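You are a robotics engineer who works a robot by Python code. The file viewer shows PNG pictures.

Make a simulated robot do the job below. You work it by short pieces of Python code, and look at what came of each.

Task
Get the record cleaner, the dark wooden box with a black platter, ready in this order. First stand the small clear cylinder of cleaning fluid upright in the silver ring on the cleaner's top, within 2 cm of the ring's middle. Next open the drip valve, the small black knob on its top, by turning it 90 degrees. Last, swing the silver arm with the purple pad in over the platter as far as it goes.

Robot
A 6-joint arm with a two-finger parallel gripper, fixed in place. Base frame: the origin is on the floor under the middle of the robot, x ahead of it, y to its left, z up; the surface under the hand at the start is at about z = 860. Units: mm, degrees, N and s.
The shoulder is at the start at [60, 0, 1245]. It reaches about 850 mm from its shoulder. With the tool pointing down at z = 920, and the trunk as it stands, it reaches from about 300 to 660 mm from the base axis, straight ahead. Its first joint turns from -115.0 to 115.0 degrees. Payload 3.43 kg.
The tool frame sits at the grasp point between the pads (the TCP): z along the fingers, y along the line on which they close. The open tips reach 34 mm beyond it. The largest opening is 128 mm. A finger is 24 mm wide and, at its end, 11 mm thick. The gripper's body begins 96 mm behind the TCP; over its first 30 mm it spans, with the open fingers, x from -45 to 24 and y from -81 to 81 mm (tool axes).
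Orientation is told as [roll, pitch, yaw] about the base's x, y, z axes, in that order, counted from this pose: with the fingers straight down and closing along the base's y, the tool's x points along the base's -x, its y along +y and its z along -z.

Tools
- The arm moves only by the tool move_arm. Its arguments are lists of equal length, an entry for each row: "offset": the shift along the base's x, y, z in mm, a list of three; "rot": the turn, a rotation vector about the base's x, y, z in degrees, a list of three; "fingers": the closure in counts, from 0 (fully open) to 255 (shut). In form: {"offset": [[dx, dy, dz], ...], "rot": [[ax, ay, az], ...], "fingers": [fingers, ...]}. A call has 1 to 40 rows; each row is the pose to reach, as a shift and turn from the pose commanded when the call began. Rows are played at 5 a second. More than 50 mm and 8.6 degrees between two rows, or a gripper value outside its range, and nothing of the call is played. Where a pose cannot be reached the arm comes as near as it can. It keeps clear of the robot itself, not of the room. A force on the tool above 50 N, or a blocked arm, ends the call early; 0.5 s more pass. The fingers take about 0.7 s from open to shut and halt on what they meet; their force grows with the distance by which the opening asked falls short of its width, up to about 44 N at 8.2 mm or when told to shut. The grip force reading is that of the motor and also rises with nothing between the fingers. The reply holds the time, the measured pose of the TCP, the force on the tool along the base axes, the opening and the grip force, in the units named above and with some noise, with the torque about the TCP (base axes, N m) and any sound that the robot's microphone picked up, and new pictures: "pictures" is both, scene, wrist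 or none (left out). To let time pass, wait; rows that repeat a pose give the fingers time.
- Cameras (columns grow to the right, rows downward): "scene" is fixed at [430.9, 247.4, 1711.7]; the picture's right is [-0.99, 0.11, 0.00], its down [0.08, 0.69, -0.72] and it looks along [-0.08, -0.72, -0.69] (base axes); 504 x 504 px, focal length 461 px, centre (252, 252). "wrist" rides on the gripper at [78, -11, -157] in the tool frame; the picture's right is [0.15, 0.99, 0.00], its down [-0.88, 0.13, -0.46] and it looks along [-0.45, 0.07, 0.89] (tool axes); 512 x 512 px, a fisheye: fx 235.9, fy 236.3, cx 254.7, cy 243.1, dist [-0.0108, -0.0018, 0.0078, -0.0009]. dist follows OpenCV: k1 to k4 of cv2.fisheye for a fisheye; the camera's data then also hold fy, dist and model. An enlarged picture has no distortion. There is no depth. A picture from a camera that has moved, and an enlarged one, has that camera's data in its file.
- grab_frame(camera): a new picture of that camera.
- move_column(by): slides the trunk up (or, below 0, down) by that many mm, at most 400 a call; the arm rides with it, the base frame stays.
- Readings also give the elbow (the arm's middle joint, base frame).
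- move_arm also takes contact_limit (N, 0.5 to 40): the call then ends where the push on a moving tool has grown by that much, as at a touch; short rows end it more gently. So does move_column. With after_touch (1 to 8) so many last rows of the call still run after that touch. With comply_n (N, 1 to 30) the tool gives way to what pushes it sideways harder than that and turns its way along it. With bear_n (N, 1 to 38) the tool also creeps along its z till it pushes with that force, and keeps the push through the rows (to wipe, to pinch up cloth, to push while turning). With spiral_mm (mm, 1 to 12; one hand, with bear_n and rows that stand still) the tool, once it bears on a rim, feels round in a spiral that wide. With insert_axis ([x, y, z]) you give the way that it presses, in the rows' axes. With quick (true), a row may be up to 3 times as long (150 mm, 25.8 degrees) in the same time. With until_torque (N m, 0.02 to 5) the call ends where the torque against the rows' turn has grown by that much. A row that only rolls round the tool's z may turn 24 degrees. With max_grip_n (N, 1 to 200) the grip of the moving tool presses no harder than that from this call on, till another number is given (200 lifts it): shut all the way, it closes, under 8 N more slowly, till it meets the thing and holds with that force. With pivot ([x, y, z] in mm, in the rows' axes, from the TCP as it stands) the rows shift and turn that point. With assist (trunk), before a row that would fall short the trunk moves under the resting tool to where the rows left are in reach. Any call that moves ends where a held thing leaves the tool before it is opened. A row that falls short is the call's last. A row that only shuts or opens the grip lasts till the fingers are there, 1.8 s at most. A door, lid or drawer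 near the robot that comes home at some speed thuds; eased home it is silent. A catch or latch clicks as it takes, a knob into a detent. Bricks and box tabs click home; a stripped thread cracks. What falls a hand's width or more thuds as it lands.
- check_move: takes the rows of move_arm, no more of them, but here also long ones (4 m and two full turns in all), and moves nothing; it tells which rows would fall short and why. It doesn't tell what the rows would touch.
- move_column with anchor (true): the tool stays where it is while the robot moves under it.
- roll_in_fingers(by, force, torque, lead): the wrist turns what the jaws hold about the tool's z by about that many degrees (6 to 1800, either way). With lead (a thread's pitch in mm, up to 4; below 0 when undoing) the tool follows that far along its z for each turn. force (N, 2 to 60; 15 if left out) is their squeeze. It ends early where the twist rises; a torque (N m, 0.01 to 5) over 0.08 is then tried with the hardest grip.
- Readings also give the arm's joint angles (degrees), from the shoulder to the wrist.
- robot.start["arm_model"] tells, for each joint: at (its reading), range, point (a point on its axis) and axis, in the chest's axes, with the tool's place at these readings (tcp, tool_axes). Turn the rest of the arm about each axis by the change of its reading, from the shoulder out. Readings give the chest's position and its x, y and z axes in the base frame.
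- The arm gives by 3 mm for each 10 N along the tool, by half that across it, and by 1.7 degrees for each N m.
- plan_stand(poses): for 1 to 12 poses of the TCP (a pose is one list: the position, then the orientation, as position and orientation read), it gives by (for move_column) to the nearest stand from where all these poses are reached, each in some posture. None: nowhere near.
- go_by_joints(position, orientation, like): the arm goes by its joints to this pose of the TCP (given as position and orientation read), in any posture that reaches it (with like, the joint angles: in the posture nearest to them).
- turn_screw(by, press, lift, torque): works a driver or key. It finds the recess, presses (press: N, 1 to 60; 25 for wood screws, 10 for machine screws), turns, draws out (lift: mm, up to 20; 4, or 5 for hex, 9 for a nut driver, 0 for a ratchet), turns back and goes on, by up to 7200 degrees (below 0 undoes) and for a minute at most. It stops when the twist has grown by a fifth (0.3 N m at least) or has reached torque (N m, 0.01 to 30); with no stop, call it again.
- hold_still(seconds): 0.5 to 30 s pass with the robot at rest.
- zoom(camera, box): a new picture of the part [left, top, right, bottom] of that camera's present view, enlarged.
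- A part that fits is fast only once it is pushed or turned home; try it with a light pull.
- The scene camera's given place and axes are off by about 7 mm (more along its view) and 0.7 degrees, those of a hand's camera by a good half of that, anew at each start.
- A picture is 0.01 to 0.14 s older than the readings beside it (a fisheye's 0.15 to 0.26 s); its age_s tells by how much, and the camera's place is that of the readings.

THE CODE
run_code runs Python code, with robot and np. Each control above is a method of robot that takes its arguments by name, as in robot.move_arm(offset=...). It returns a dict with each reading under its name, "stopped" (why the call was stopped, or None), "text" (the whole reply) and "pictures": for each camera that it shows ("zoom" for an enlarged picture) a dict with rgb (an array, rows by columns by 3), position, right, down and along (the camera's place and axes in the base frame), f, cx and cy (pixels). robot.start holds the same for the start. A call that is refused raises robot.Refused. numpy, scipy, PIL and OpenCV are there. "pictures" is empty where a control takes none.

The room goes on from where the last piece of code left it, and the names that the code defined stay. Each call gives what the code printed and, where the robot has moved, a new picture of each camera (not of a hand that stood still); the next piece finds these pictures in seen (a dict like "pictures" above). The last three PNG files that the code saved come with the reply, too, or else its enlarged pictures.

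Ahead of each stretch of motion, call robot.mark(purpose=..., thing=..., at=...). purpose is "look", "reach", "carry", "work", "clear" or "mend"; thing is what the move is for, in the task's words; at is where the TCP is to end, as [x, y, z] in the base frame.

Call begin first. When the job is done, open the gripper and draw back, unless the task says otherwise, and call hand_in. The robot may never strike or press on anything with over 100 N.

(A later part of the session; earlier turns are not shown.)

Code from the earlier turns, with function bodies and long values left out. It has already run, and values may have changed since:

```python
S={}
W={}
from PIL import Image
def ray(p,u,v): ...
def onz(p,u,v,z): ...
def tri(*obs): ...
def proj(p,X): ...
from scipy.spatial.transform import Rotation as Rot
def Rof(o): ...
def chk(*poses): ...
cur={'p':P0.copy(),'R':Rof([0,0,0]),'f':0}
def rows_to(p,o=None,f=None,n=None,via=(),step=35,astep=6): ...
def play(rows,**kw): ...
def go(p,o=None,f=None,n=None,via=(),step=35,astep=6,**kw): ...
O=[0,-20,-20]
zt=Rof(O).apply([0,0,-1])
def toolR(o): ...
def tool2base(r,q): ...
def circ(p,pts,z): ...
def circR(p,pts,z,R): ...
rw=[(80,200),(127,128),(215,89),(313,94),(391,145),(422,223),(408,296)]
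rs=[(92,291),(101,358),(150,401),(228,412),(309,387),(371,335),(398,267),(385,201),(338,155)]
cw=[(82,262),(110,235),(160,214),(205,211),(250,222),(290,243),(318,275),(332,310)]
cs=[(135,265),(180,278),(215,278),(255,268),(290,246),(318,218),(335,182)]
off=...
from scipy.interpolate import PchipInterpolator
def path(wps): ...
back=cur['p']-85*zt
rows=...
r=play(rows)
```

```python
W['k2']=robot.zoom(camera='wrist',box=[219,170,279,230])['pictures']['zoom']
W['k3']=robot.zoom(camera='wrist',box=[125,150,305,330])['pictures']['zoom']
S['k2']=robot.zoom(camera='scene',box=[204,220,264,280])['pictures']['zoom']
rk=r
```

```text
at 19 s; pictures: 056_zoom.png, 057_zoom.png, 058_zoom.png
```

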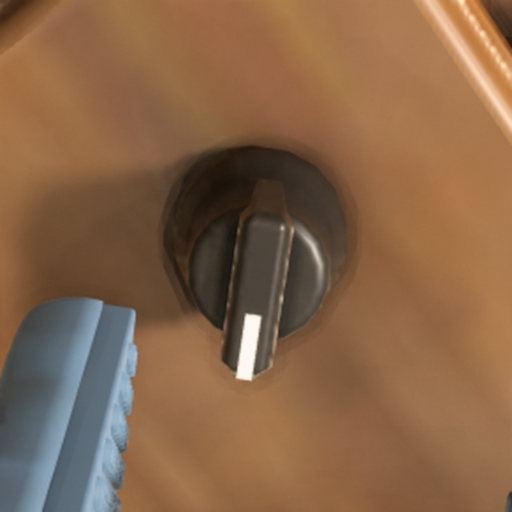

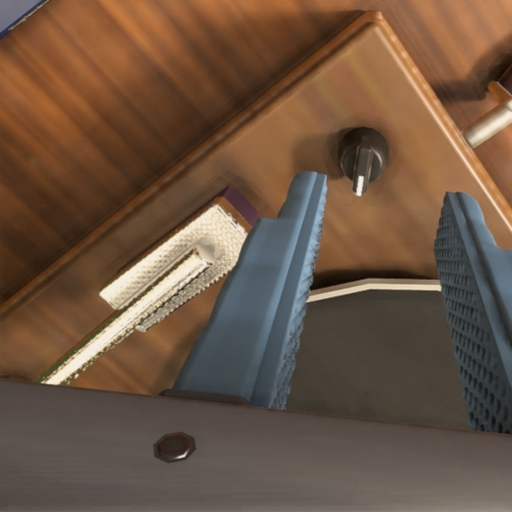

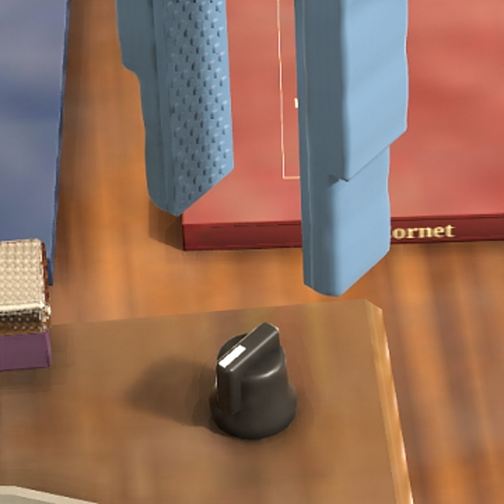

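```python
print('mark',tri((W['k2'],249,347),(W['knob'],240,162)),tri((W['k2'],249,347),(S['k2'],233,357)))
for z in (970,974,978):
    a=onz(W['k2'],244,380,z);b=onz(W['k2'],268,217,z);print(z,(a+b)/2,np.linalg.norm(a-b),np.degrees(np.arctan2(*(a-b)[1::-1])),'w',np.linalg.norm(onz(W['k2'],234,280,z)-onz(W['k2'],287,287,z)))
for z in (949,952): print('base',z,circ(W['k2'],[(172,230),(185,180),(215,155),(258,146),(300,158),(332,188),(346,230),(340,270)],z))
for z in (962,966,970): print('shoulder',z,circ(W['k2'],[(188,268),(200,232),(225,213),(300,222),(322,246),(331,275),(322,308),(295,333),(215,325),(195,298)],z))
print('finger mid (tool)');
for sy in (-1,1):
    for sx in (-1,1): print(sx,sy,proj(W['k3'],tool2base(rk,[12*sx,20.2*sy,34])),proj(S['k2'],tool2base(rk,[12*sx,20.2*sy,34])))
print('pad corner',tri((W['k3'],217,204),(W['knob'],123,305)))
print('tube end',tri((W['k3'],203,254),(W['knob'],157,360)))
for z in (990,994):
    print(z,[onz(W['k3'],*q,z) for q in [(217,204),(100,293),(140,330),(248,236)]])
for z in (998,1002):
    print(z,[onz(W['k3'],*q,z) for q in [(203,254),(55,379)]])
```

```text
mark (array([ 393.4, -478.3,  973.7]), [0.5, 0.5]) (array([ 392.1, -480.2,  979.6]), [0.4, 0.4])
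970 [ 389.2 -482.3  970. ] 22.632681898051118 45.7652767468897 w 7.046162980604969
974 [ 388.4 -483.3  974. ] 22.261806324137964 45.76527674688985 w 6.930699433196449
978 [ 387.6 -484.3  978. ] 21.89093075022477 45.76527674688991 w 6.815235885787929
base 949 (array([ 387.6, -484.7]), 12.5)
base 952 (array([ 387.1, -485.3]), 12.4)
shoulder 962 (array([ 388.4, -482.9]), 9.6)
shoulder 966 (array([ 387.6, -483.9]), 9.4)
shoulder 970 (array([ 386.9, -484.8]), 9.3)
finger mid (tool)
-1 -1 [316.6 241.4] [170.3 226.3]
1 -1 [323.1 179.4] [228.6 176.3]
-1 1 [424.7 255.5] [292.8 291.6]
1 1 [437.  195.1] [350.5 239.8]
pad corner (array([ 443.6, -511.3,  989.8]), [0.3, 0.3])
tube end (array([ 461.5, -498.8,  994.5]), [0.3, 0.3])
990 [array([ 443.2, -511.5,  990. ]), array([ 516.4, -510.6,  990. ]), array([ 516.4, -485.8,  990. ]), array([ 442.4, -492.8,  990. ])]
994 [array([ 441.3, -512.1,  994. ]), array([ 513.2, -511.2,  994. ]), array([ 513.2, -486.8,  994. ]), array([ 440.5, -493.7,  994. ])]
998 [array([ 459.8, -499.4,  998. ]), array([ 563.8, -491.7,  998. ])]
1002 [array([ 457.6, -500.2, 1002. ]), array([ 559.6, -492.7, 1002. ])]
at 19 s; pictures: none, as the robot has not moved
```

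```python
K=np.array([390.4,-485.4,1000.3])
robot.mark(purpose='reach',thing='drip valve knob',at=K.tolist())
rows=path([(3,[389.8,-484.8,1022],[0,0,45.5],190),(6,K,[0,0,45.5],198)])
r=play(rows)
r=play(dict(offset=[[0,0,0]],rot=[[0,0,0]],fingers=[255]),max_grip_n=20)
W['k4']=robot.zoom(camera='wrist',box=[209,170,309,270])['pictures']['zoom']
S['k4']=robot.zoom(camera='scene',box=[204,225,264,285])['pictures']['zoom']
```

```text
max step 15.6 0.2
time: 20.7
position: [390.0, -484.7, 1000.6]
orientation: [0.3, -0.1, 45.5]
force: [-0.4, -0.7, 0.6]
ft_torque: [0.0, 0.01, 0.01]
grip_width: 28.9
grasp_force: 0.0
joint angles: [55.8, 69.2, 0.0, 39.9, 0.0, 71.2, -101.2]
elbow: [224.2, -240.6, 1318.8]
joints allow a turn about the tool's z of: [270.0, -70.0]
trunk travel left (down, up): [-925.0, 65.0]
chest position: [-1.6, -0.8, 1245.7]
chest axes: [[1.0, 0.0, 0.0], [0.0, 1.0, 0.0], [0.0, 0.0, 1.0]]
time: 21.7
position: [390.4, -484.9, 1001.0]
orientation: [0.3, -0.1, 45.5]
force: [-0.8, 1.2, 0.1]
mean force: [-0.05, -0.16, -0.27]
ft_torque: [-0.02, -0.02, -0.04]
grip_width: 20.2
grasp_force: 17.0
joint angles: [55.8, 69.2, 0.0, 39.9, 0.0, 71.2, -101.2]
elbow: [224.2, -240.6, 1318.8]
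joints allow a turn about the tool's z of: [270.0, -70.0]
trunk travel left (down, up): [-925.0, 65.0]
chest position: [-1.6, -0.9, 1245.7]
chest axes: [[1.0, 0.0, 0.0], [0.0, 1.0, 0.0001], [0.0, -0.0001, 1.0]]
at 22 s; pictures: scene, wrist, 061_zoom.png, 062_zoom.png
```

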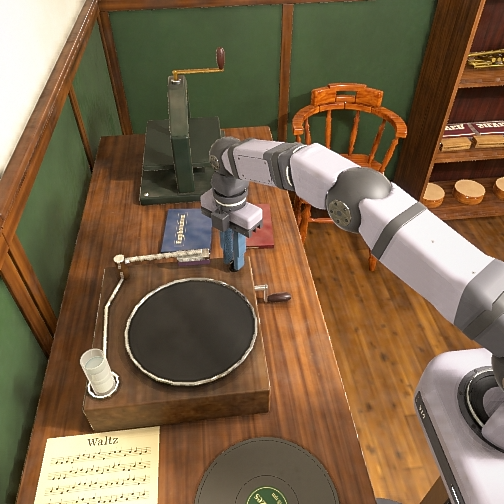

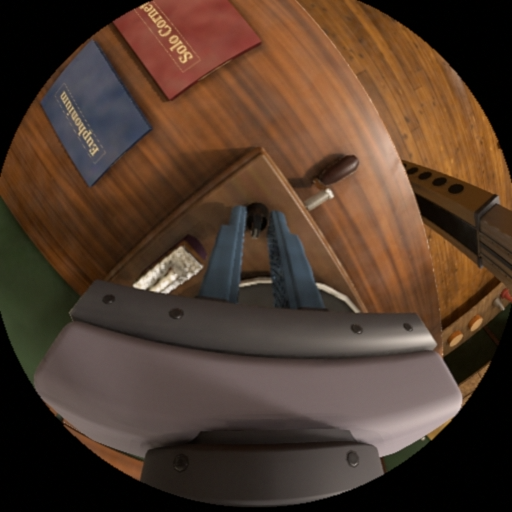

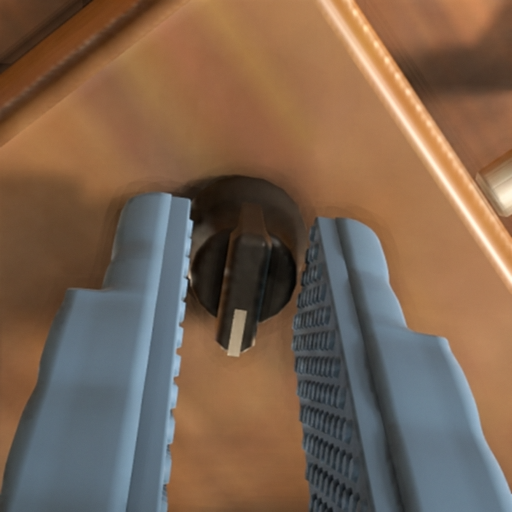

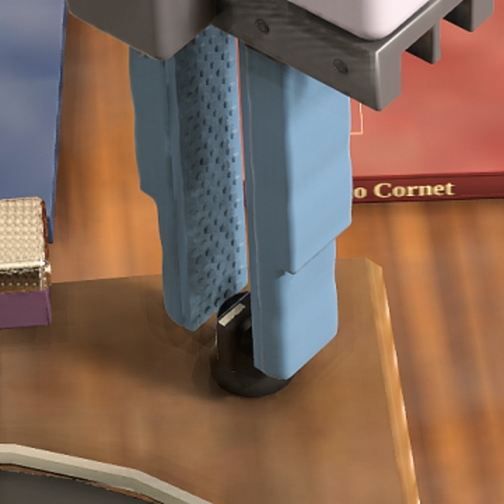

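```python
robot.mark(purpose='work',thing='drip valve knob',at=K.tolist())
ang=[2,5,9,14,20,27,35,43,51,59,66,73,79,84,87.5,90]
r=play(dict(offset=[[0,0,0]]*len(ang),rot=[[0,0,-a] for a in ang],fingers=[255]*len(ang)),until_torque=0.15)
W['k5']=robot.zoom(camera='wrist',box=[209,170,309,270])['pictures']['zoom']
S['k5']=robot.zoom(camera='scene',box=[204,225,264,285])['pictures']['zoom']
```

```text
time: 25.1
position: [390.4, -484.9, 1001.1]
orientation: [-0.3, -0.2, -44.4]
force: [-1.1, -1.9, 0.5]
ft_torque: [0.01, -0.02, -0.05]
grip_width: 19.9
grasp_force: 16.9
joint angles: [55.6, 68.4, 0.0, 41.4, -0.3, 70.1, -11.1]
elbow: [222.5, -237.0, 1320.3]
joints allow a turn about the tool's z of: [180.0, -160.0]
trunk travel left (down, up): [-925.0, 65.0]
chest position: [-1.7, -1.1, 1245.7]
chest axes: [[1.0, 0.0, 0.0001], [0.0, 1.0, 0.0003], [-0.0001, -0.0003, 1.0]]
heard: click
at 25 s; pictures: scene, wrist, 065_zoom.png, 066_zoom.png
```

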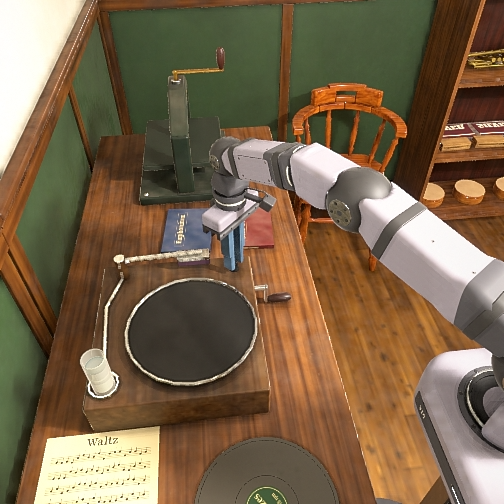

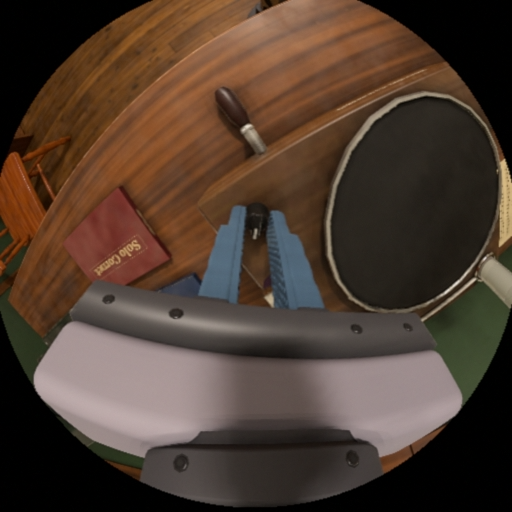

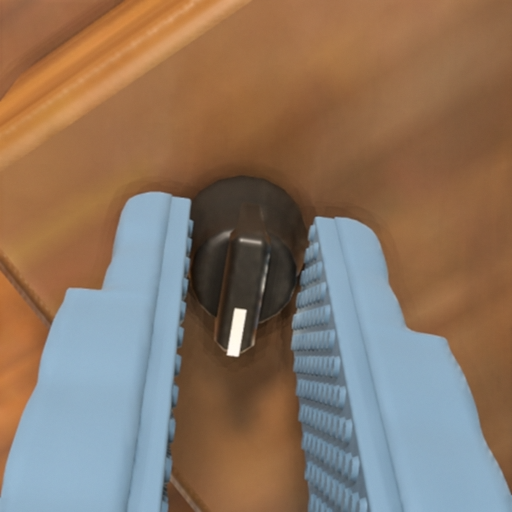

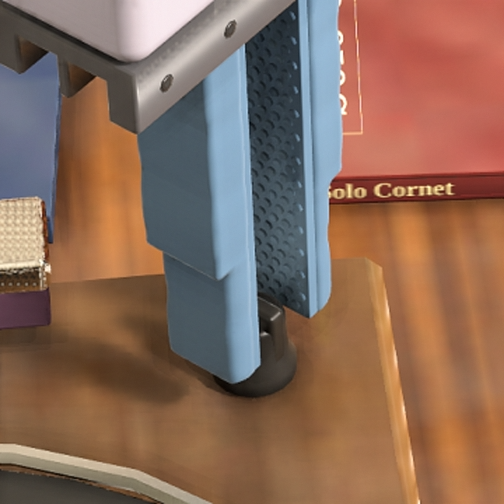

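```python
import os,glob
fs=sorted(glob.glob('/workdir/runs/start0/*'));print([os.path.basename(f) for f in fs])
W['k5full']=seen['wrist']
S['pl']=robot.zoom(camera='scene',box=[105,240,275,410])['pictures']['zoom']
W['pl']=robot.zoom(camera='wrist',box=[310,85,510,325])['pictures']['zoom']
im=Image.open([f for f in fs if 'wrist' in f][-1]);print(im.info)
```

```text
['now.json', 'pics', 'printed.txt']
Traceback (most recent call last):
  File "code20", line 6, in <module>
    im=Image.open([f for f in fs if 'wrist' in f][-1]);print(im.info)
                  ~~~~~~~~~~~~~~~~~~~~~~~~~~~~~~~^^^^
IndexError: list index out of range
at 25 s; pictures: 068_zoom.png, 069_zoom.png
```

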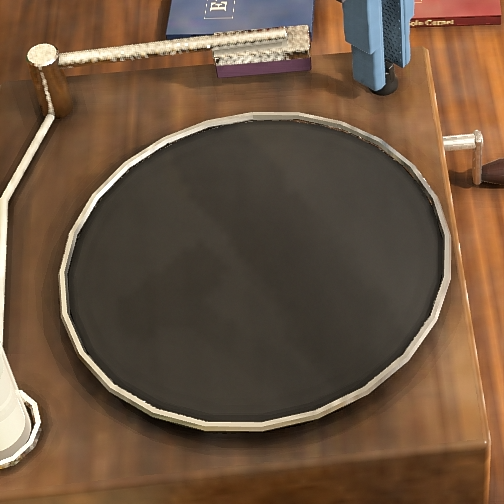

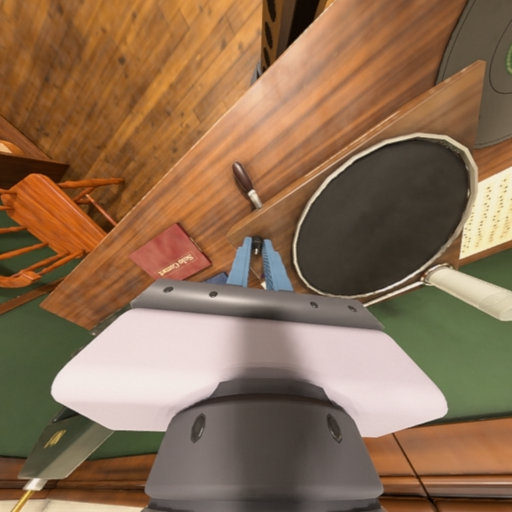

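```python
def fish(z):
    p=dict(robot.start['pictures']['wrist']);p.update({k:z[k] for k in ('position','right','down','along')});return p
print('post top',tri((fish(W['ring']),60.5,241),(S['post'],176,141)),tri((fish(W['ring4']),47,256),(S['post'],176,141)))
for z in (1000,1004): print(z,onz(fish(W['ring']),60.5,241,z),onz(S['post'],176,141,z))
print('scene knob at 976',onz(S['k2'],249,347,976),'scene pad corner',onz(S['knob'],102,159,991),onz(S['knob'],106,207,991),'tube end',onz(S['knob'],58,176,996))
print('scene pad far corners',onz(S['arm'],258,206,991),onz(S['arm'],262,231,991))
print('pad bottom', [onz(S['knob'],106,249,z) for z in (968,972,976)])
rimS=[(62,272),(76,225),(105,183),(150,146),(205,123),(255,114),(305,117),(355,130),(400,158),(430,195),(447,240),(443,290),(410,350),(365,395),(325,412),(265,426),(205,426),(150,412),(105,385),(75,340)]
rimW=[(294,250),(303,212),(330,175),(365,150),(415,135),(448,139),(467,152),(476,176),(470,210),(450,245),(410,280),(360,297),(320,292),(300,274)]
for z in (958,962,966,970): print(z,circ(S['pl'],rimS,z),circ(W['pl'],rimW,z))
cur['p']=np.array([390.6,-485.5,1000.3]);cur['R']=Rof([0,0,-44.5])
for pit in (-10,-15,-20,-25,-30):
    for rl in (0,-10):
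        print(pit,rl,chk(([455,-499,1060],[rl,pit,0]),([455,-499,1010],[rl,pit,0]),([475,-410,1010],[rl,pit,-27]),([545,-335,1010],[rl,pit,-60]))[:110])
```

```text
post top (array([ 638.9, -495. , 1003.9]), [2.8, 2.8]) (array([ 636.6, -493.3, 1006.6]), [0.9, 0.9])
1000 [ 643.8 -500.4 1000. ] [ 637.7 -500.8 1000. ]
1004 [ 640.9 -492.5 1004. ] [ 636.6 -496.6 1004. ]
scene knob at 976 [ 387.7 -487.3  976. ] scene pad corner [ 440.7 -519.7  991. ] [ 440.5 -493.6  991. ] tube end [ 457.5 -507.1  996. ]
scene pad far corners [ 513.5 -518.8  991. ] [ 510.8 -494.5  991. ]
pad bottom [array([ 441.9, -494.5,  968. ]), array([ 441.9, -490.5,  972. ]), array([ 441.8, -486.5,  976. ])]
958 (array([ 487.6, -330.5]), 131.0) (array([ 506.1, -314.8]), 137.8)
962 (array([ 487.3, -327.4]), 130.3) (array([ 502.5, -317.3]), 135.1)
966 (array([ 487. , -324.3]), 129.6) (array([ 498.9, -319.7]), 132.3)
970 (array([ 486.7, -321.3]), 128.9) (array([ 495.3, -322.2]), 129.5)
-10 0 would fall short: row 1, 2 (row 1: the arm is stretched; short by 16.0 mm and 8.0 degrees; another posture of 
-10 -10 every row is in reach
-15 0 every row is in reach
-15 -10 every row is in reach
-20 0 every row is in reach
-20 -10 every row is in reach
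-25 0 every row is in reach
-25 -10 every row is in reach
-30 0 every row is in reach
-30 -10 every row is in reach
at 25 s; pictures: scene, wrist
```

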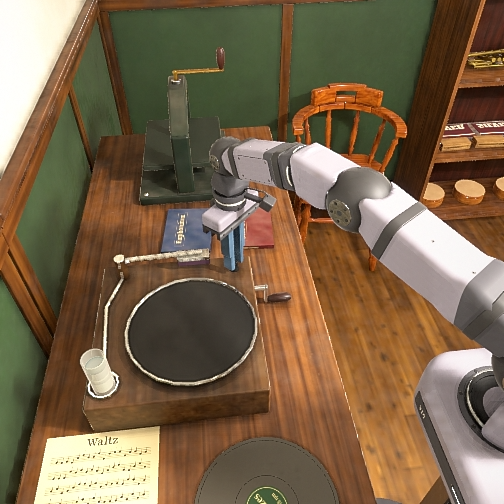

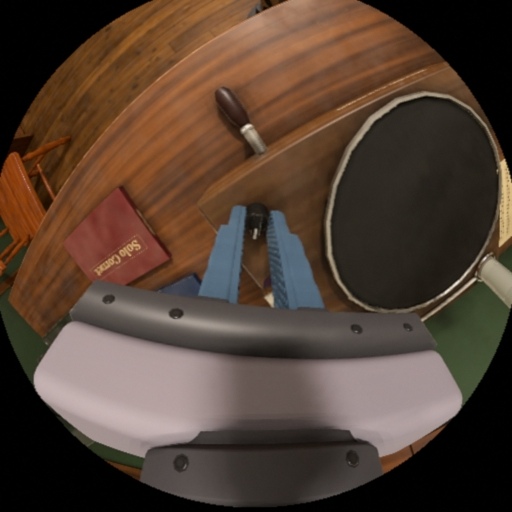

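```python
OA=[0,-18,0.7];A=np.array([452,-500.8,1014.5])
robot.mark(purpose='clear',thing='drip valve knob',at=[390.6,-485.5,1035])
r=play(dict(offset=[[0,0,0]],rot=[[0,0,0]],fingers=[180]))
rows=path([(3,[391,-485.5,1032],[0,-1,-41],172),(7,[412,-492,1056],[0,-10,-17],150),(10,[438,-500,1048],[0,-17,-1],143),(14,A,OA,143)])
print(robot.check_move(**rows)['text'])
robot.mark(purpose='reach',thing='silver arm with the purple pad',at=A.tolist())
r=play(rows)
W['a1']=robot.zoom(camera='wrist',box=[186,150,326,310])['pictures']['zoom']
S['a1']=robot.zoom(camera='scene',box=[165,215,249,299])['pictures']['zoom']
```

```text
time: 25.6
position: [390.4, -484.4, 1001.1]
orientation: [-0.1, 0.1, -44.5]
force: [0.1, -0.6, 0.2]
mean force: [-0.26, -0.81, -0.43]
ft_torque: [0.02, 0.0, 0.01]
grip_width: 38.0
grasp_force: 0.1
joint angles: [55.7, 68.8, 0.0, 40.6, -0.1, 70.7, -11.2]
elbow: [224.2, -237.5, 1321.5]
joints allow a turn about the tool's z of: [180.0, -160.0]
trunk travel left (down, up): [-925.0, 65.0]
chest position: [-1.6, -0.7, 1245.7]
chest axes: [[1.0, 0.0, 0.0], [0.0, 1.0, -0.0001], [0.0, 0.0001, 1.0]]
max step 13.5 7.8
every row is in reach
time: 28.9
position: [451.8, -500.9, 1015.6]
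orientation: [-0.1, -17.8, 0.4]
force: [0.2, -0.1, 0.6]
ft_torque: [0.01, 0.0, 0.0]
grip_width: 56.0
grasp_force: 0.0
joint angles: [57.8, 70.2, 0.0, 37.5, 16.8, 63.6, -64.6]
elbow: [214.3, -245.9, 1312.0]
joints allow a turn about the tool's z of: [230.0, -100.0]
trunk travel left (down, up): [-925.0, 65.0]
chest position: [-1.7, -0.8, 1245.7]
chest axes: [[1.0, 0.0, 0.0], [0.0, 1.0, 0.0], [0.0, 0.0, 1.0]]
at 29 s; pictures: scene, wrist, 084_zoom.png, 085_zoom.png
```

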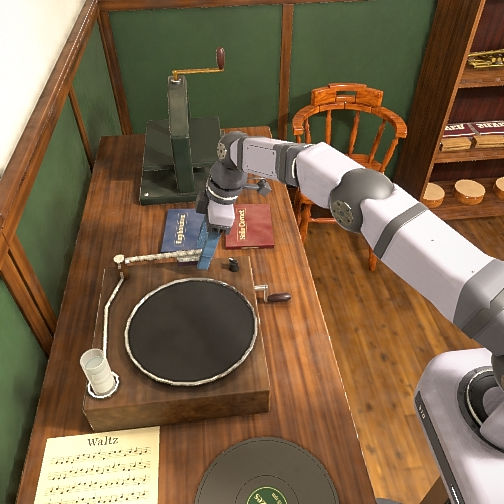

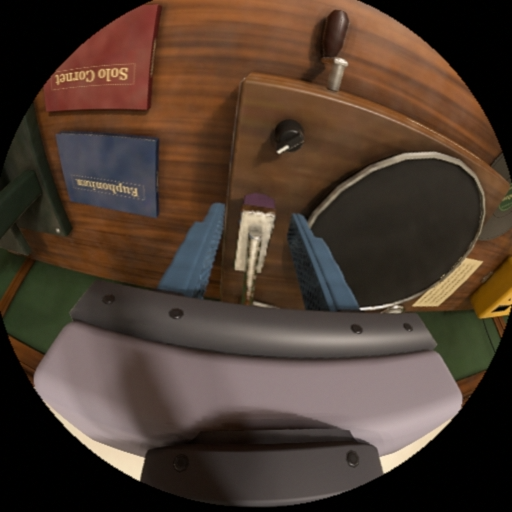

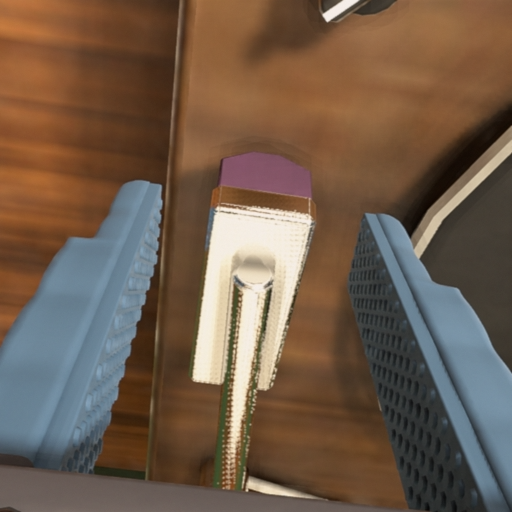

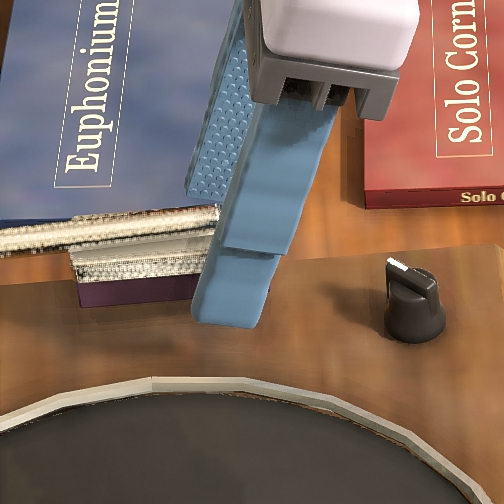

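```python
from scipy.optimize import least_squares
print('plate corner',tri((W['a1'],213,205),(W['k3'],217,204)),tri((W['a1'],192,381),(W['k3'],100,293)))
print('tube',[onz(W['a1'],*q,999) for q in [(253,270),(240,400),(231,488)]])
def corr(p,x):
    q=dict(p);R=Rot.from_rotvec(x[3:],degrees=True)
    q['position']=p['position']+x[:3]
    for k in ('right','down','along'): q[k]=R.apply(p[k])
    return q
obs=[(S['cyl'],(329,272),[242.7,-321.4,950]),(S['ring'],(201,207),[648.3,-212.3,956]),(S['k2'],(249,347),[390.4,-484.7,975]),(S['knob'],(102,159),[444,-513.5,992]),(S['cyl'],(312,417),[242.7,-321.4,860])]
def res(x):
    return np.concatenate([(proj(corr(p,x),X)-uv)/p['f']*1050/1.0 for p,uv,X in obs]+[x[:3]/7,x[3:]/0.7])
s=least_squares(res,np.zeros(6));cx=s.x;print(cx,s.fun)
print('post bot',onz(corr(S['post'],cx),205,247,949),'top',[onz(corr(S['post'],cx),176,141,z) for z in (1002,1005,1008)])
print('platter',circ(corr(S['pl'],cx),rimS,967))
print('knob dir',np.degrees(np.arctan2(*(onz(S['a1'],390,261,976)-onz(S['a1'],434,286,976))[1::-1])))
```

```text
plate corner (array([ 439.6, -512.9,  997.2]), [0.3, 0.3]) (array([ 508.6, -512.1,  999.8]), [0.1, 0.1])
tube [array([ 457.9, -500. ,  999. ]), array([ 516.2, -495.6,  999. ]), array([ 572.3, -491.4,  999. ])]
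[-6.3  5.   6.7  0.3 -0.1  0.5] [ 2.3  2.2  1.1 -1.6 -2.5 -0.8 -2.4  0.2  1.2  0.1 -0.9  0.7  1.   0.4
 -0.1  0.7]
post bot [ 638.1 -488.3  949. ] top [array([ 638.8, -492.2, 1002. ]), array([ 637.9, -489.1, 1005. ]), array([ 637., -486., 1008.])]
platter (array([ 486.5, -317.6]), 129.9)
knob dir -44.758513691183936
at 29 s; pictures: none, as the robot has not moved
```

```python
PV=np.array([638,-488.3])
robot.mark(purpose='reach',thing='silver arm with the purple pad',at=A.tolist())
r=play(dict(offset=[[0,0,0]],rot=[[0,0,0]],fingers=[255]),max_grip_n=12)
def arc(angs):
    d=np.r_[cur['p'][:2]-PV,0]
    return dict(offset=[(Rot.from_rotvec([0,0,-a],degrees=True).apply(d)-d).tolist() for a in angs],rot=[[0,0,-float(a)] for a in angs],fingers=[255]*len(angs))
rows=arc(np.arange(1.5,76,2.0))
print(robot.check_move(**rows)['text'])
if 20<r['grip_width']<30:
    robot.mark(purpose='work',thing='silver arm with the purple pad',at=(cur['p']+np.array(rows['offset'][25])).round().tolist())
    r=play(rows,contact_limit=6)
```

```text
time: 31.0
position: [451.8, -501.2, 1015.7]
orientation: [-0.3, -17.8, 0.7]
force: [-0.4, -0.8, 1.1]
mean force: [0.0, -0.05, -0.02]
ft_torque: [-0.02, 0.0, -0.08]
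grip_width: 28.0
grasp_force: 8.5
joint angles: [57.8, 70.3, 0.0, 37.3, 16.8, 63.7, -64.8]
elbow: [216.4, -243.6, 1314.0]
joints allow a turn about the tool's z of: [230.0, -100.0]
trunk travel left (down, up): [-925.0, 65.0]
chest position: [-1.6, -0.9, 1245.7]
chest axes: [[1.0, 0.0, 0.0], [0.0, 1.0, 0.0001], [0.0, -0.0001, 1.0]]
every row is in reach
time: 37.0
position: [484.9, -381.6, 1014.7]
orientation: [-0.3, -18.1, -38.2]
force: [-0.4, -0.7, 1.4]
ft_torque: [-0.01, 0.0, 0.08]
grip_width: 28.0
grasp_force: 7.8
joint angles: [42.4, 46.6, 0.0, 84.0, 2.0, 31.2, -5.7]
elbow: [238.0, -160.4, 1424.0]
joints allow a turn about the tool's z of: [170.0, -160.0]
trunk travel left (down, up): [-925.0, 65.0]
chest position: [-1.7, -1.1, 1245.7]
chest axes: [[1.0, 0.0, 0.0001], [0.0, 1.0, 0.0002], [-0.0001, -0.0002, 1.0]]
heard: click
stopped in row 21: the force on the tool changed by as much as was asked; the commanded pose now lies on the row's line, as far along as the tool got
at 37 s; pictures: scene, wrist
```

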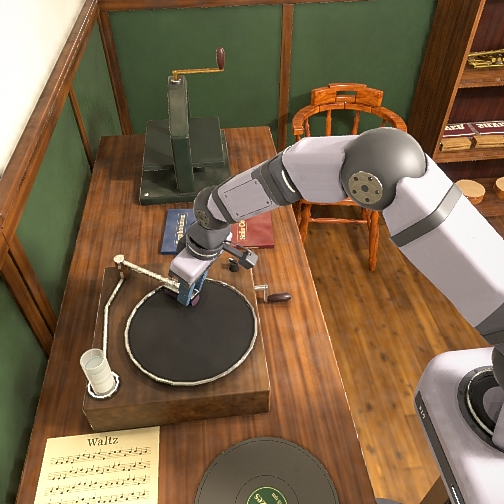

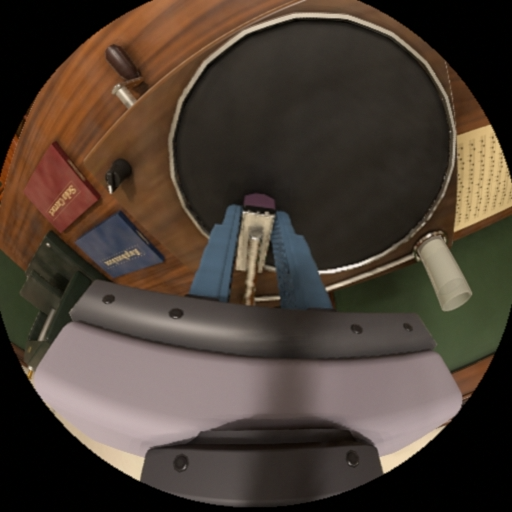

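```python
rows=arc(np.r_[np.arange(0.4,4.1,0.4),np.arange(5,35,1.5)])
robot.mark(purpose='work',thing='silver arm with the purple pad',at=cur['p'].round().tolist())
r=play(rows,contact_limit=13)
W['a2']=robot.zoom(camera='wrist',box=[186,150,326,310])['pictures']['zoom']
S['a2']=robot.zoom(camera='scene',box=[105,235,235,335])['pictures']['zoom']
```

```text
time: 39.0
position: [485.3, -381.4, 1014.7]
orientation: [-0.4, -18.3, -40.0]
force: [-0.5, -5.4, -0.5]
ft_torque: [-0.01, 0.01, 0.36]
grip_width: 28.4
grasp_force: 11.3
joint angles: [41.9, 46.5, 0.0, 84.2, 0.4, 31.0, -2.1]
elbow: [236.3, -159.9, 1423.5]
joints allow a turn about the tool's z of: [170.0, -170.0]
trunk travel left (down, up): [-925.0, 65.0]
chest position: [-0.8, -0.9, 1245.5]
chest axes: [[1.0, 0.0, 0.0001], [0.0, 1.0, 0.0007], [-0.0001, -0.0007, 1.0]]
stopped in row 7: the force on the tool changed by as much as was asked; the commanded pose now lies on the row's line, as far along as the tool got
at 39 s; pictures: scene, wrist, 092_zoom.png, 093_zoom.png
```

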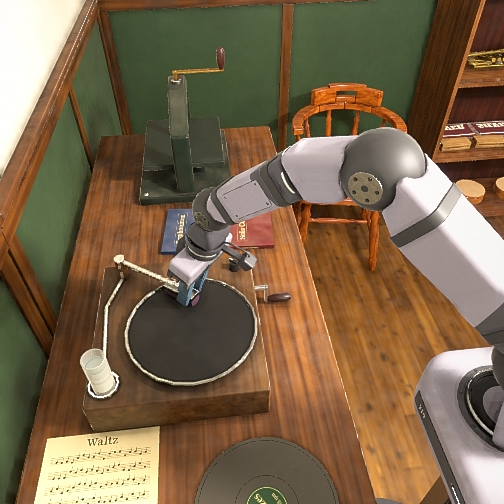

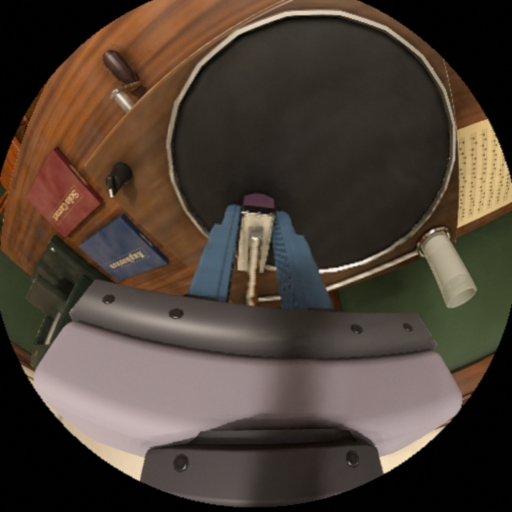

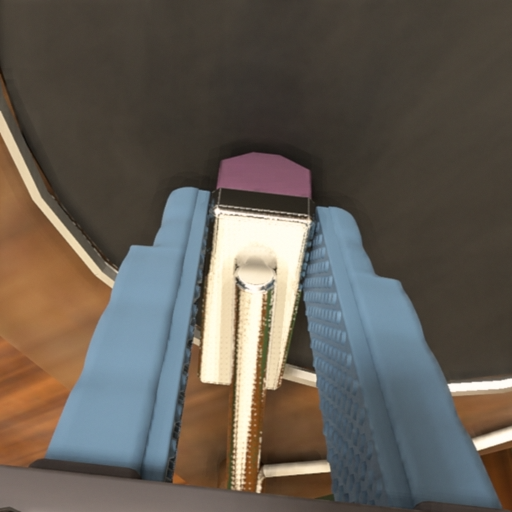

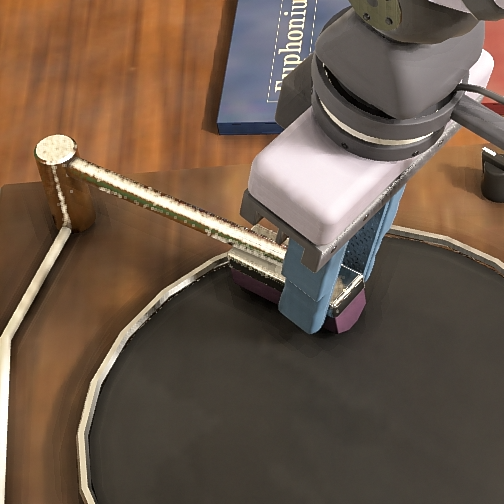

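```python
oo=[0,-18,-39.5];z2=Rof(oo).apply([0,0,-1])
end=np.array([400,-345,1150.])
robot.mark(purpose='clear',thing='silver arm with the purple pad',at=end.tolist())
r=play(dict(offset=[[0,0,0]],rot=[[0,0,0]],fingers=[135]))
rows=path([(4,cur['p']-65*z2,oo,120),(9,end,[0,-12,-39.5],0)])
print(robot.check_move(**rows)['text'])
r=play(rows)
S['f1']=robot.zoom(camera='scene',box=[70,235,290,425])['pictures']['zoom']
S['f2']=robot.zoom(camera='scene',box=[64,335,138,409])['pictures']['zoom']
S['f3']=robot.zoom(camera='scene',box=[170,240,254,324])['pictures']['zoom']
```

```text
time: 40.4
position: [485.0, -381.2, 1014.6]
orientation: [-0.2, -18.3, -39.9]
force: [1.2, -0.5, -0.4]
mean force: [0.28, -0.44, -0.04]
ft_torque: [0.0, 0.0, -0.01]
grip_width: 60.4
grasp_force: 0.0
joint angles: [42.1, 46.5, 0.0, 84.2, 0.9, 31.0, -3.0]
elbow: [237.0, -164.3, 1424.3]
joints allow a turn about the tool's z of: [170.0, -170.0]
trunk travel left (down, up): [-925.0, 65.0]
chest position: [0.6, -1.0, 1245.3]
chest axes: [[1.0, 0.0, 0.0], [0.0, 1.0, 0.0], [0.0, 0.0, 1.0]]
max step 27.1 1.7
every row is in reach
time: 42.7
position: [399.9, -342.6, 1151.2]
orientation: [0.2, -11.8, -40.4]
force: [0.1, 0.1, 0.1]
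ft_torque: [-0.02, -0.03, 0.01]
grip_width: 128.2
grasp_force: 0.1
joint angles: [45.9, 22.5, 0.0, 95.1, 1.7, 50.6, -6.5]
elbow: [160.5, -103.5, 1505.4]
joints allow a turn about the tool's z of: [180.0, -160.0]
trunk travel left (down, up): [-925.0, 65.0]
chest position: [0.5, -0.9, 1245.3]
chest axes: [[1.0, 0.0, 0.0001], [0.0, 1.0, -0.0001], [-0.0001, 0.0001, 1.0]]
at 43 s; pictures: scene, wrist, 098_zoom.png, 099_zoom.png, 100_zoom.png
```

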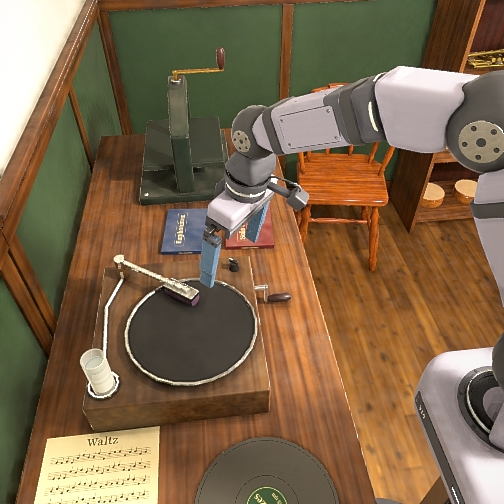

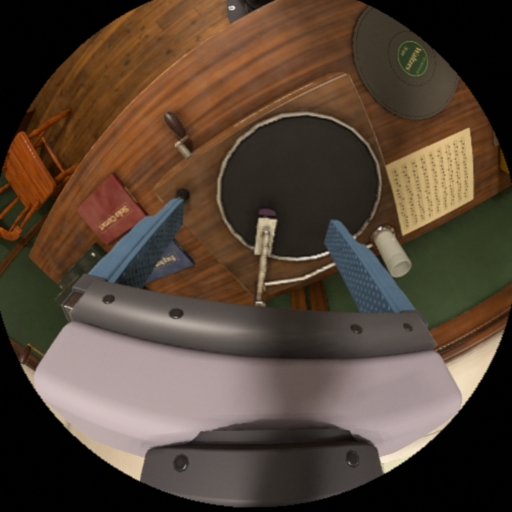

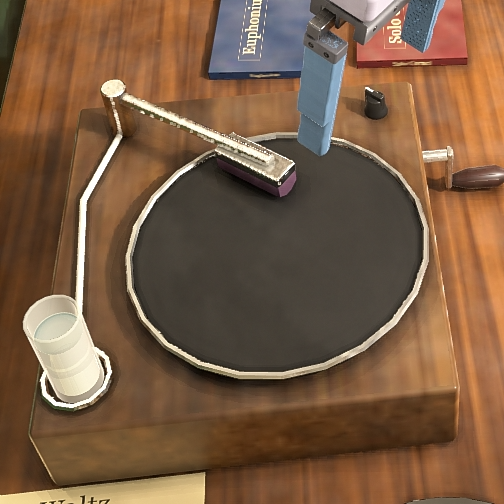

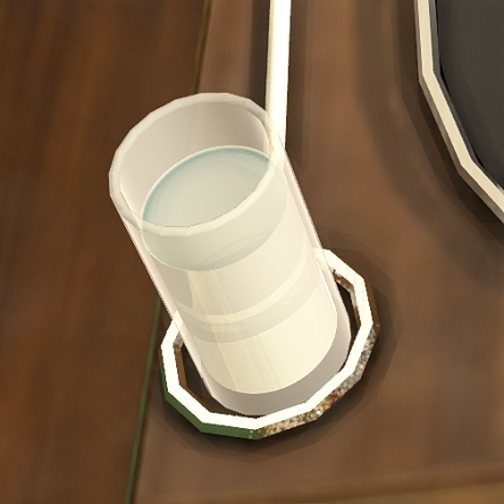

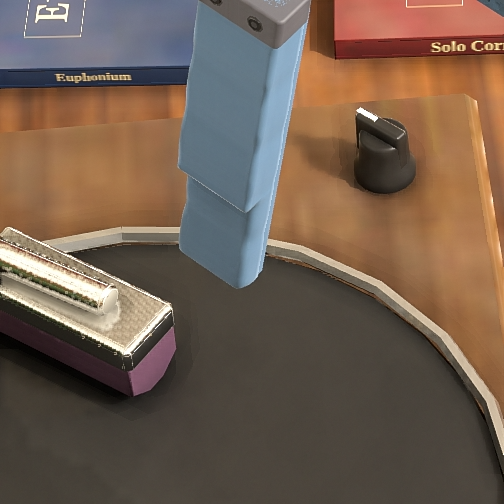

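```python
print('plate corner held',onz(S['a2'],364,275,993),'free',onz(S['f3'],173,306,993))
print('pad tip held',onz(S['a2'],341,333,975),'free',onz(S['f3'],137,395,975))
print('cyl top',onz(corr(S['f2'],cx),198,164,1039),'ring',onz(corr(S['ring'],cx),201,207,956))
print('knob dir',np.degrees(np.arctan2(*(onz(S['f3'],360,111,976)-onz(S['f3'],404,136,976))[1::-1])))
```

```text
plate corner held [ 467.6 -392.3  993. ] free [ 467.7 -392.1  993. ]
pad tip held [ 481.9 -368.8  975. ] free [ 482.2 -368.9  975. ]
cyl top [ 648.3 -211.4 1039. ] ring [ 649. -211.  956.]
knob dir -44.758513691183936
at 43 s; pictures: none, as the robot has not moved
```

Request:
hand_in()

```text
Handed in.
```

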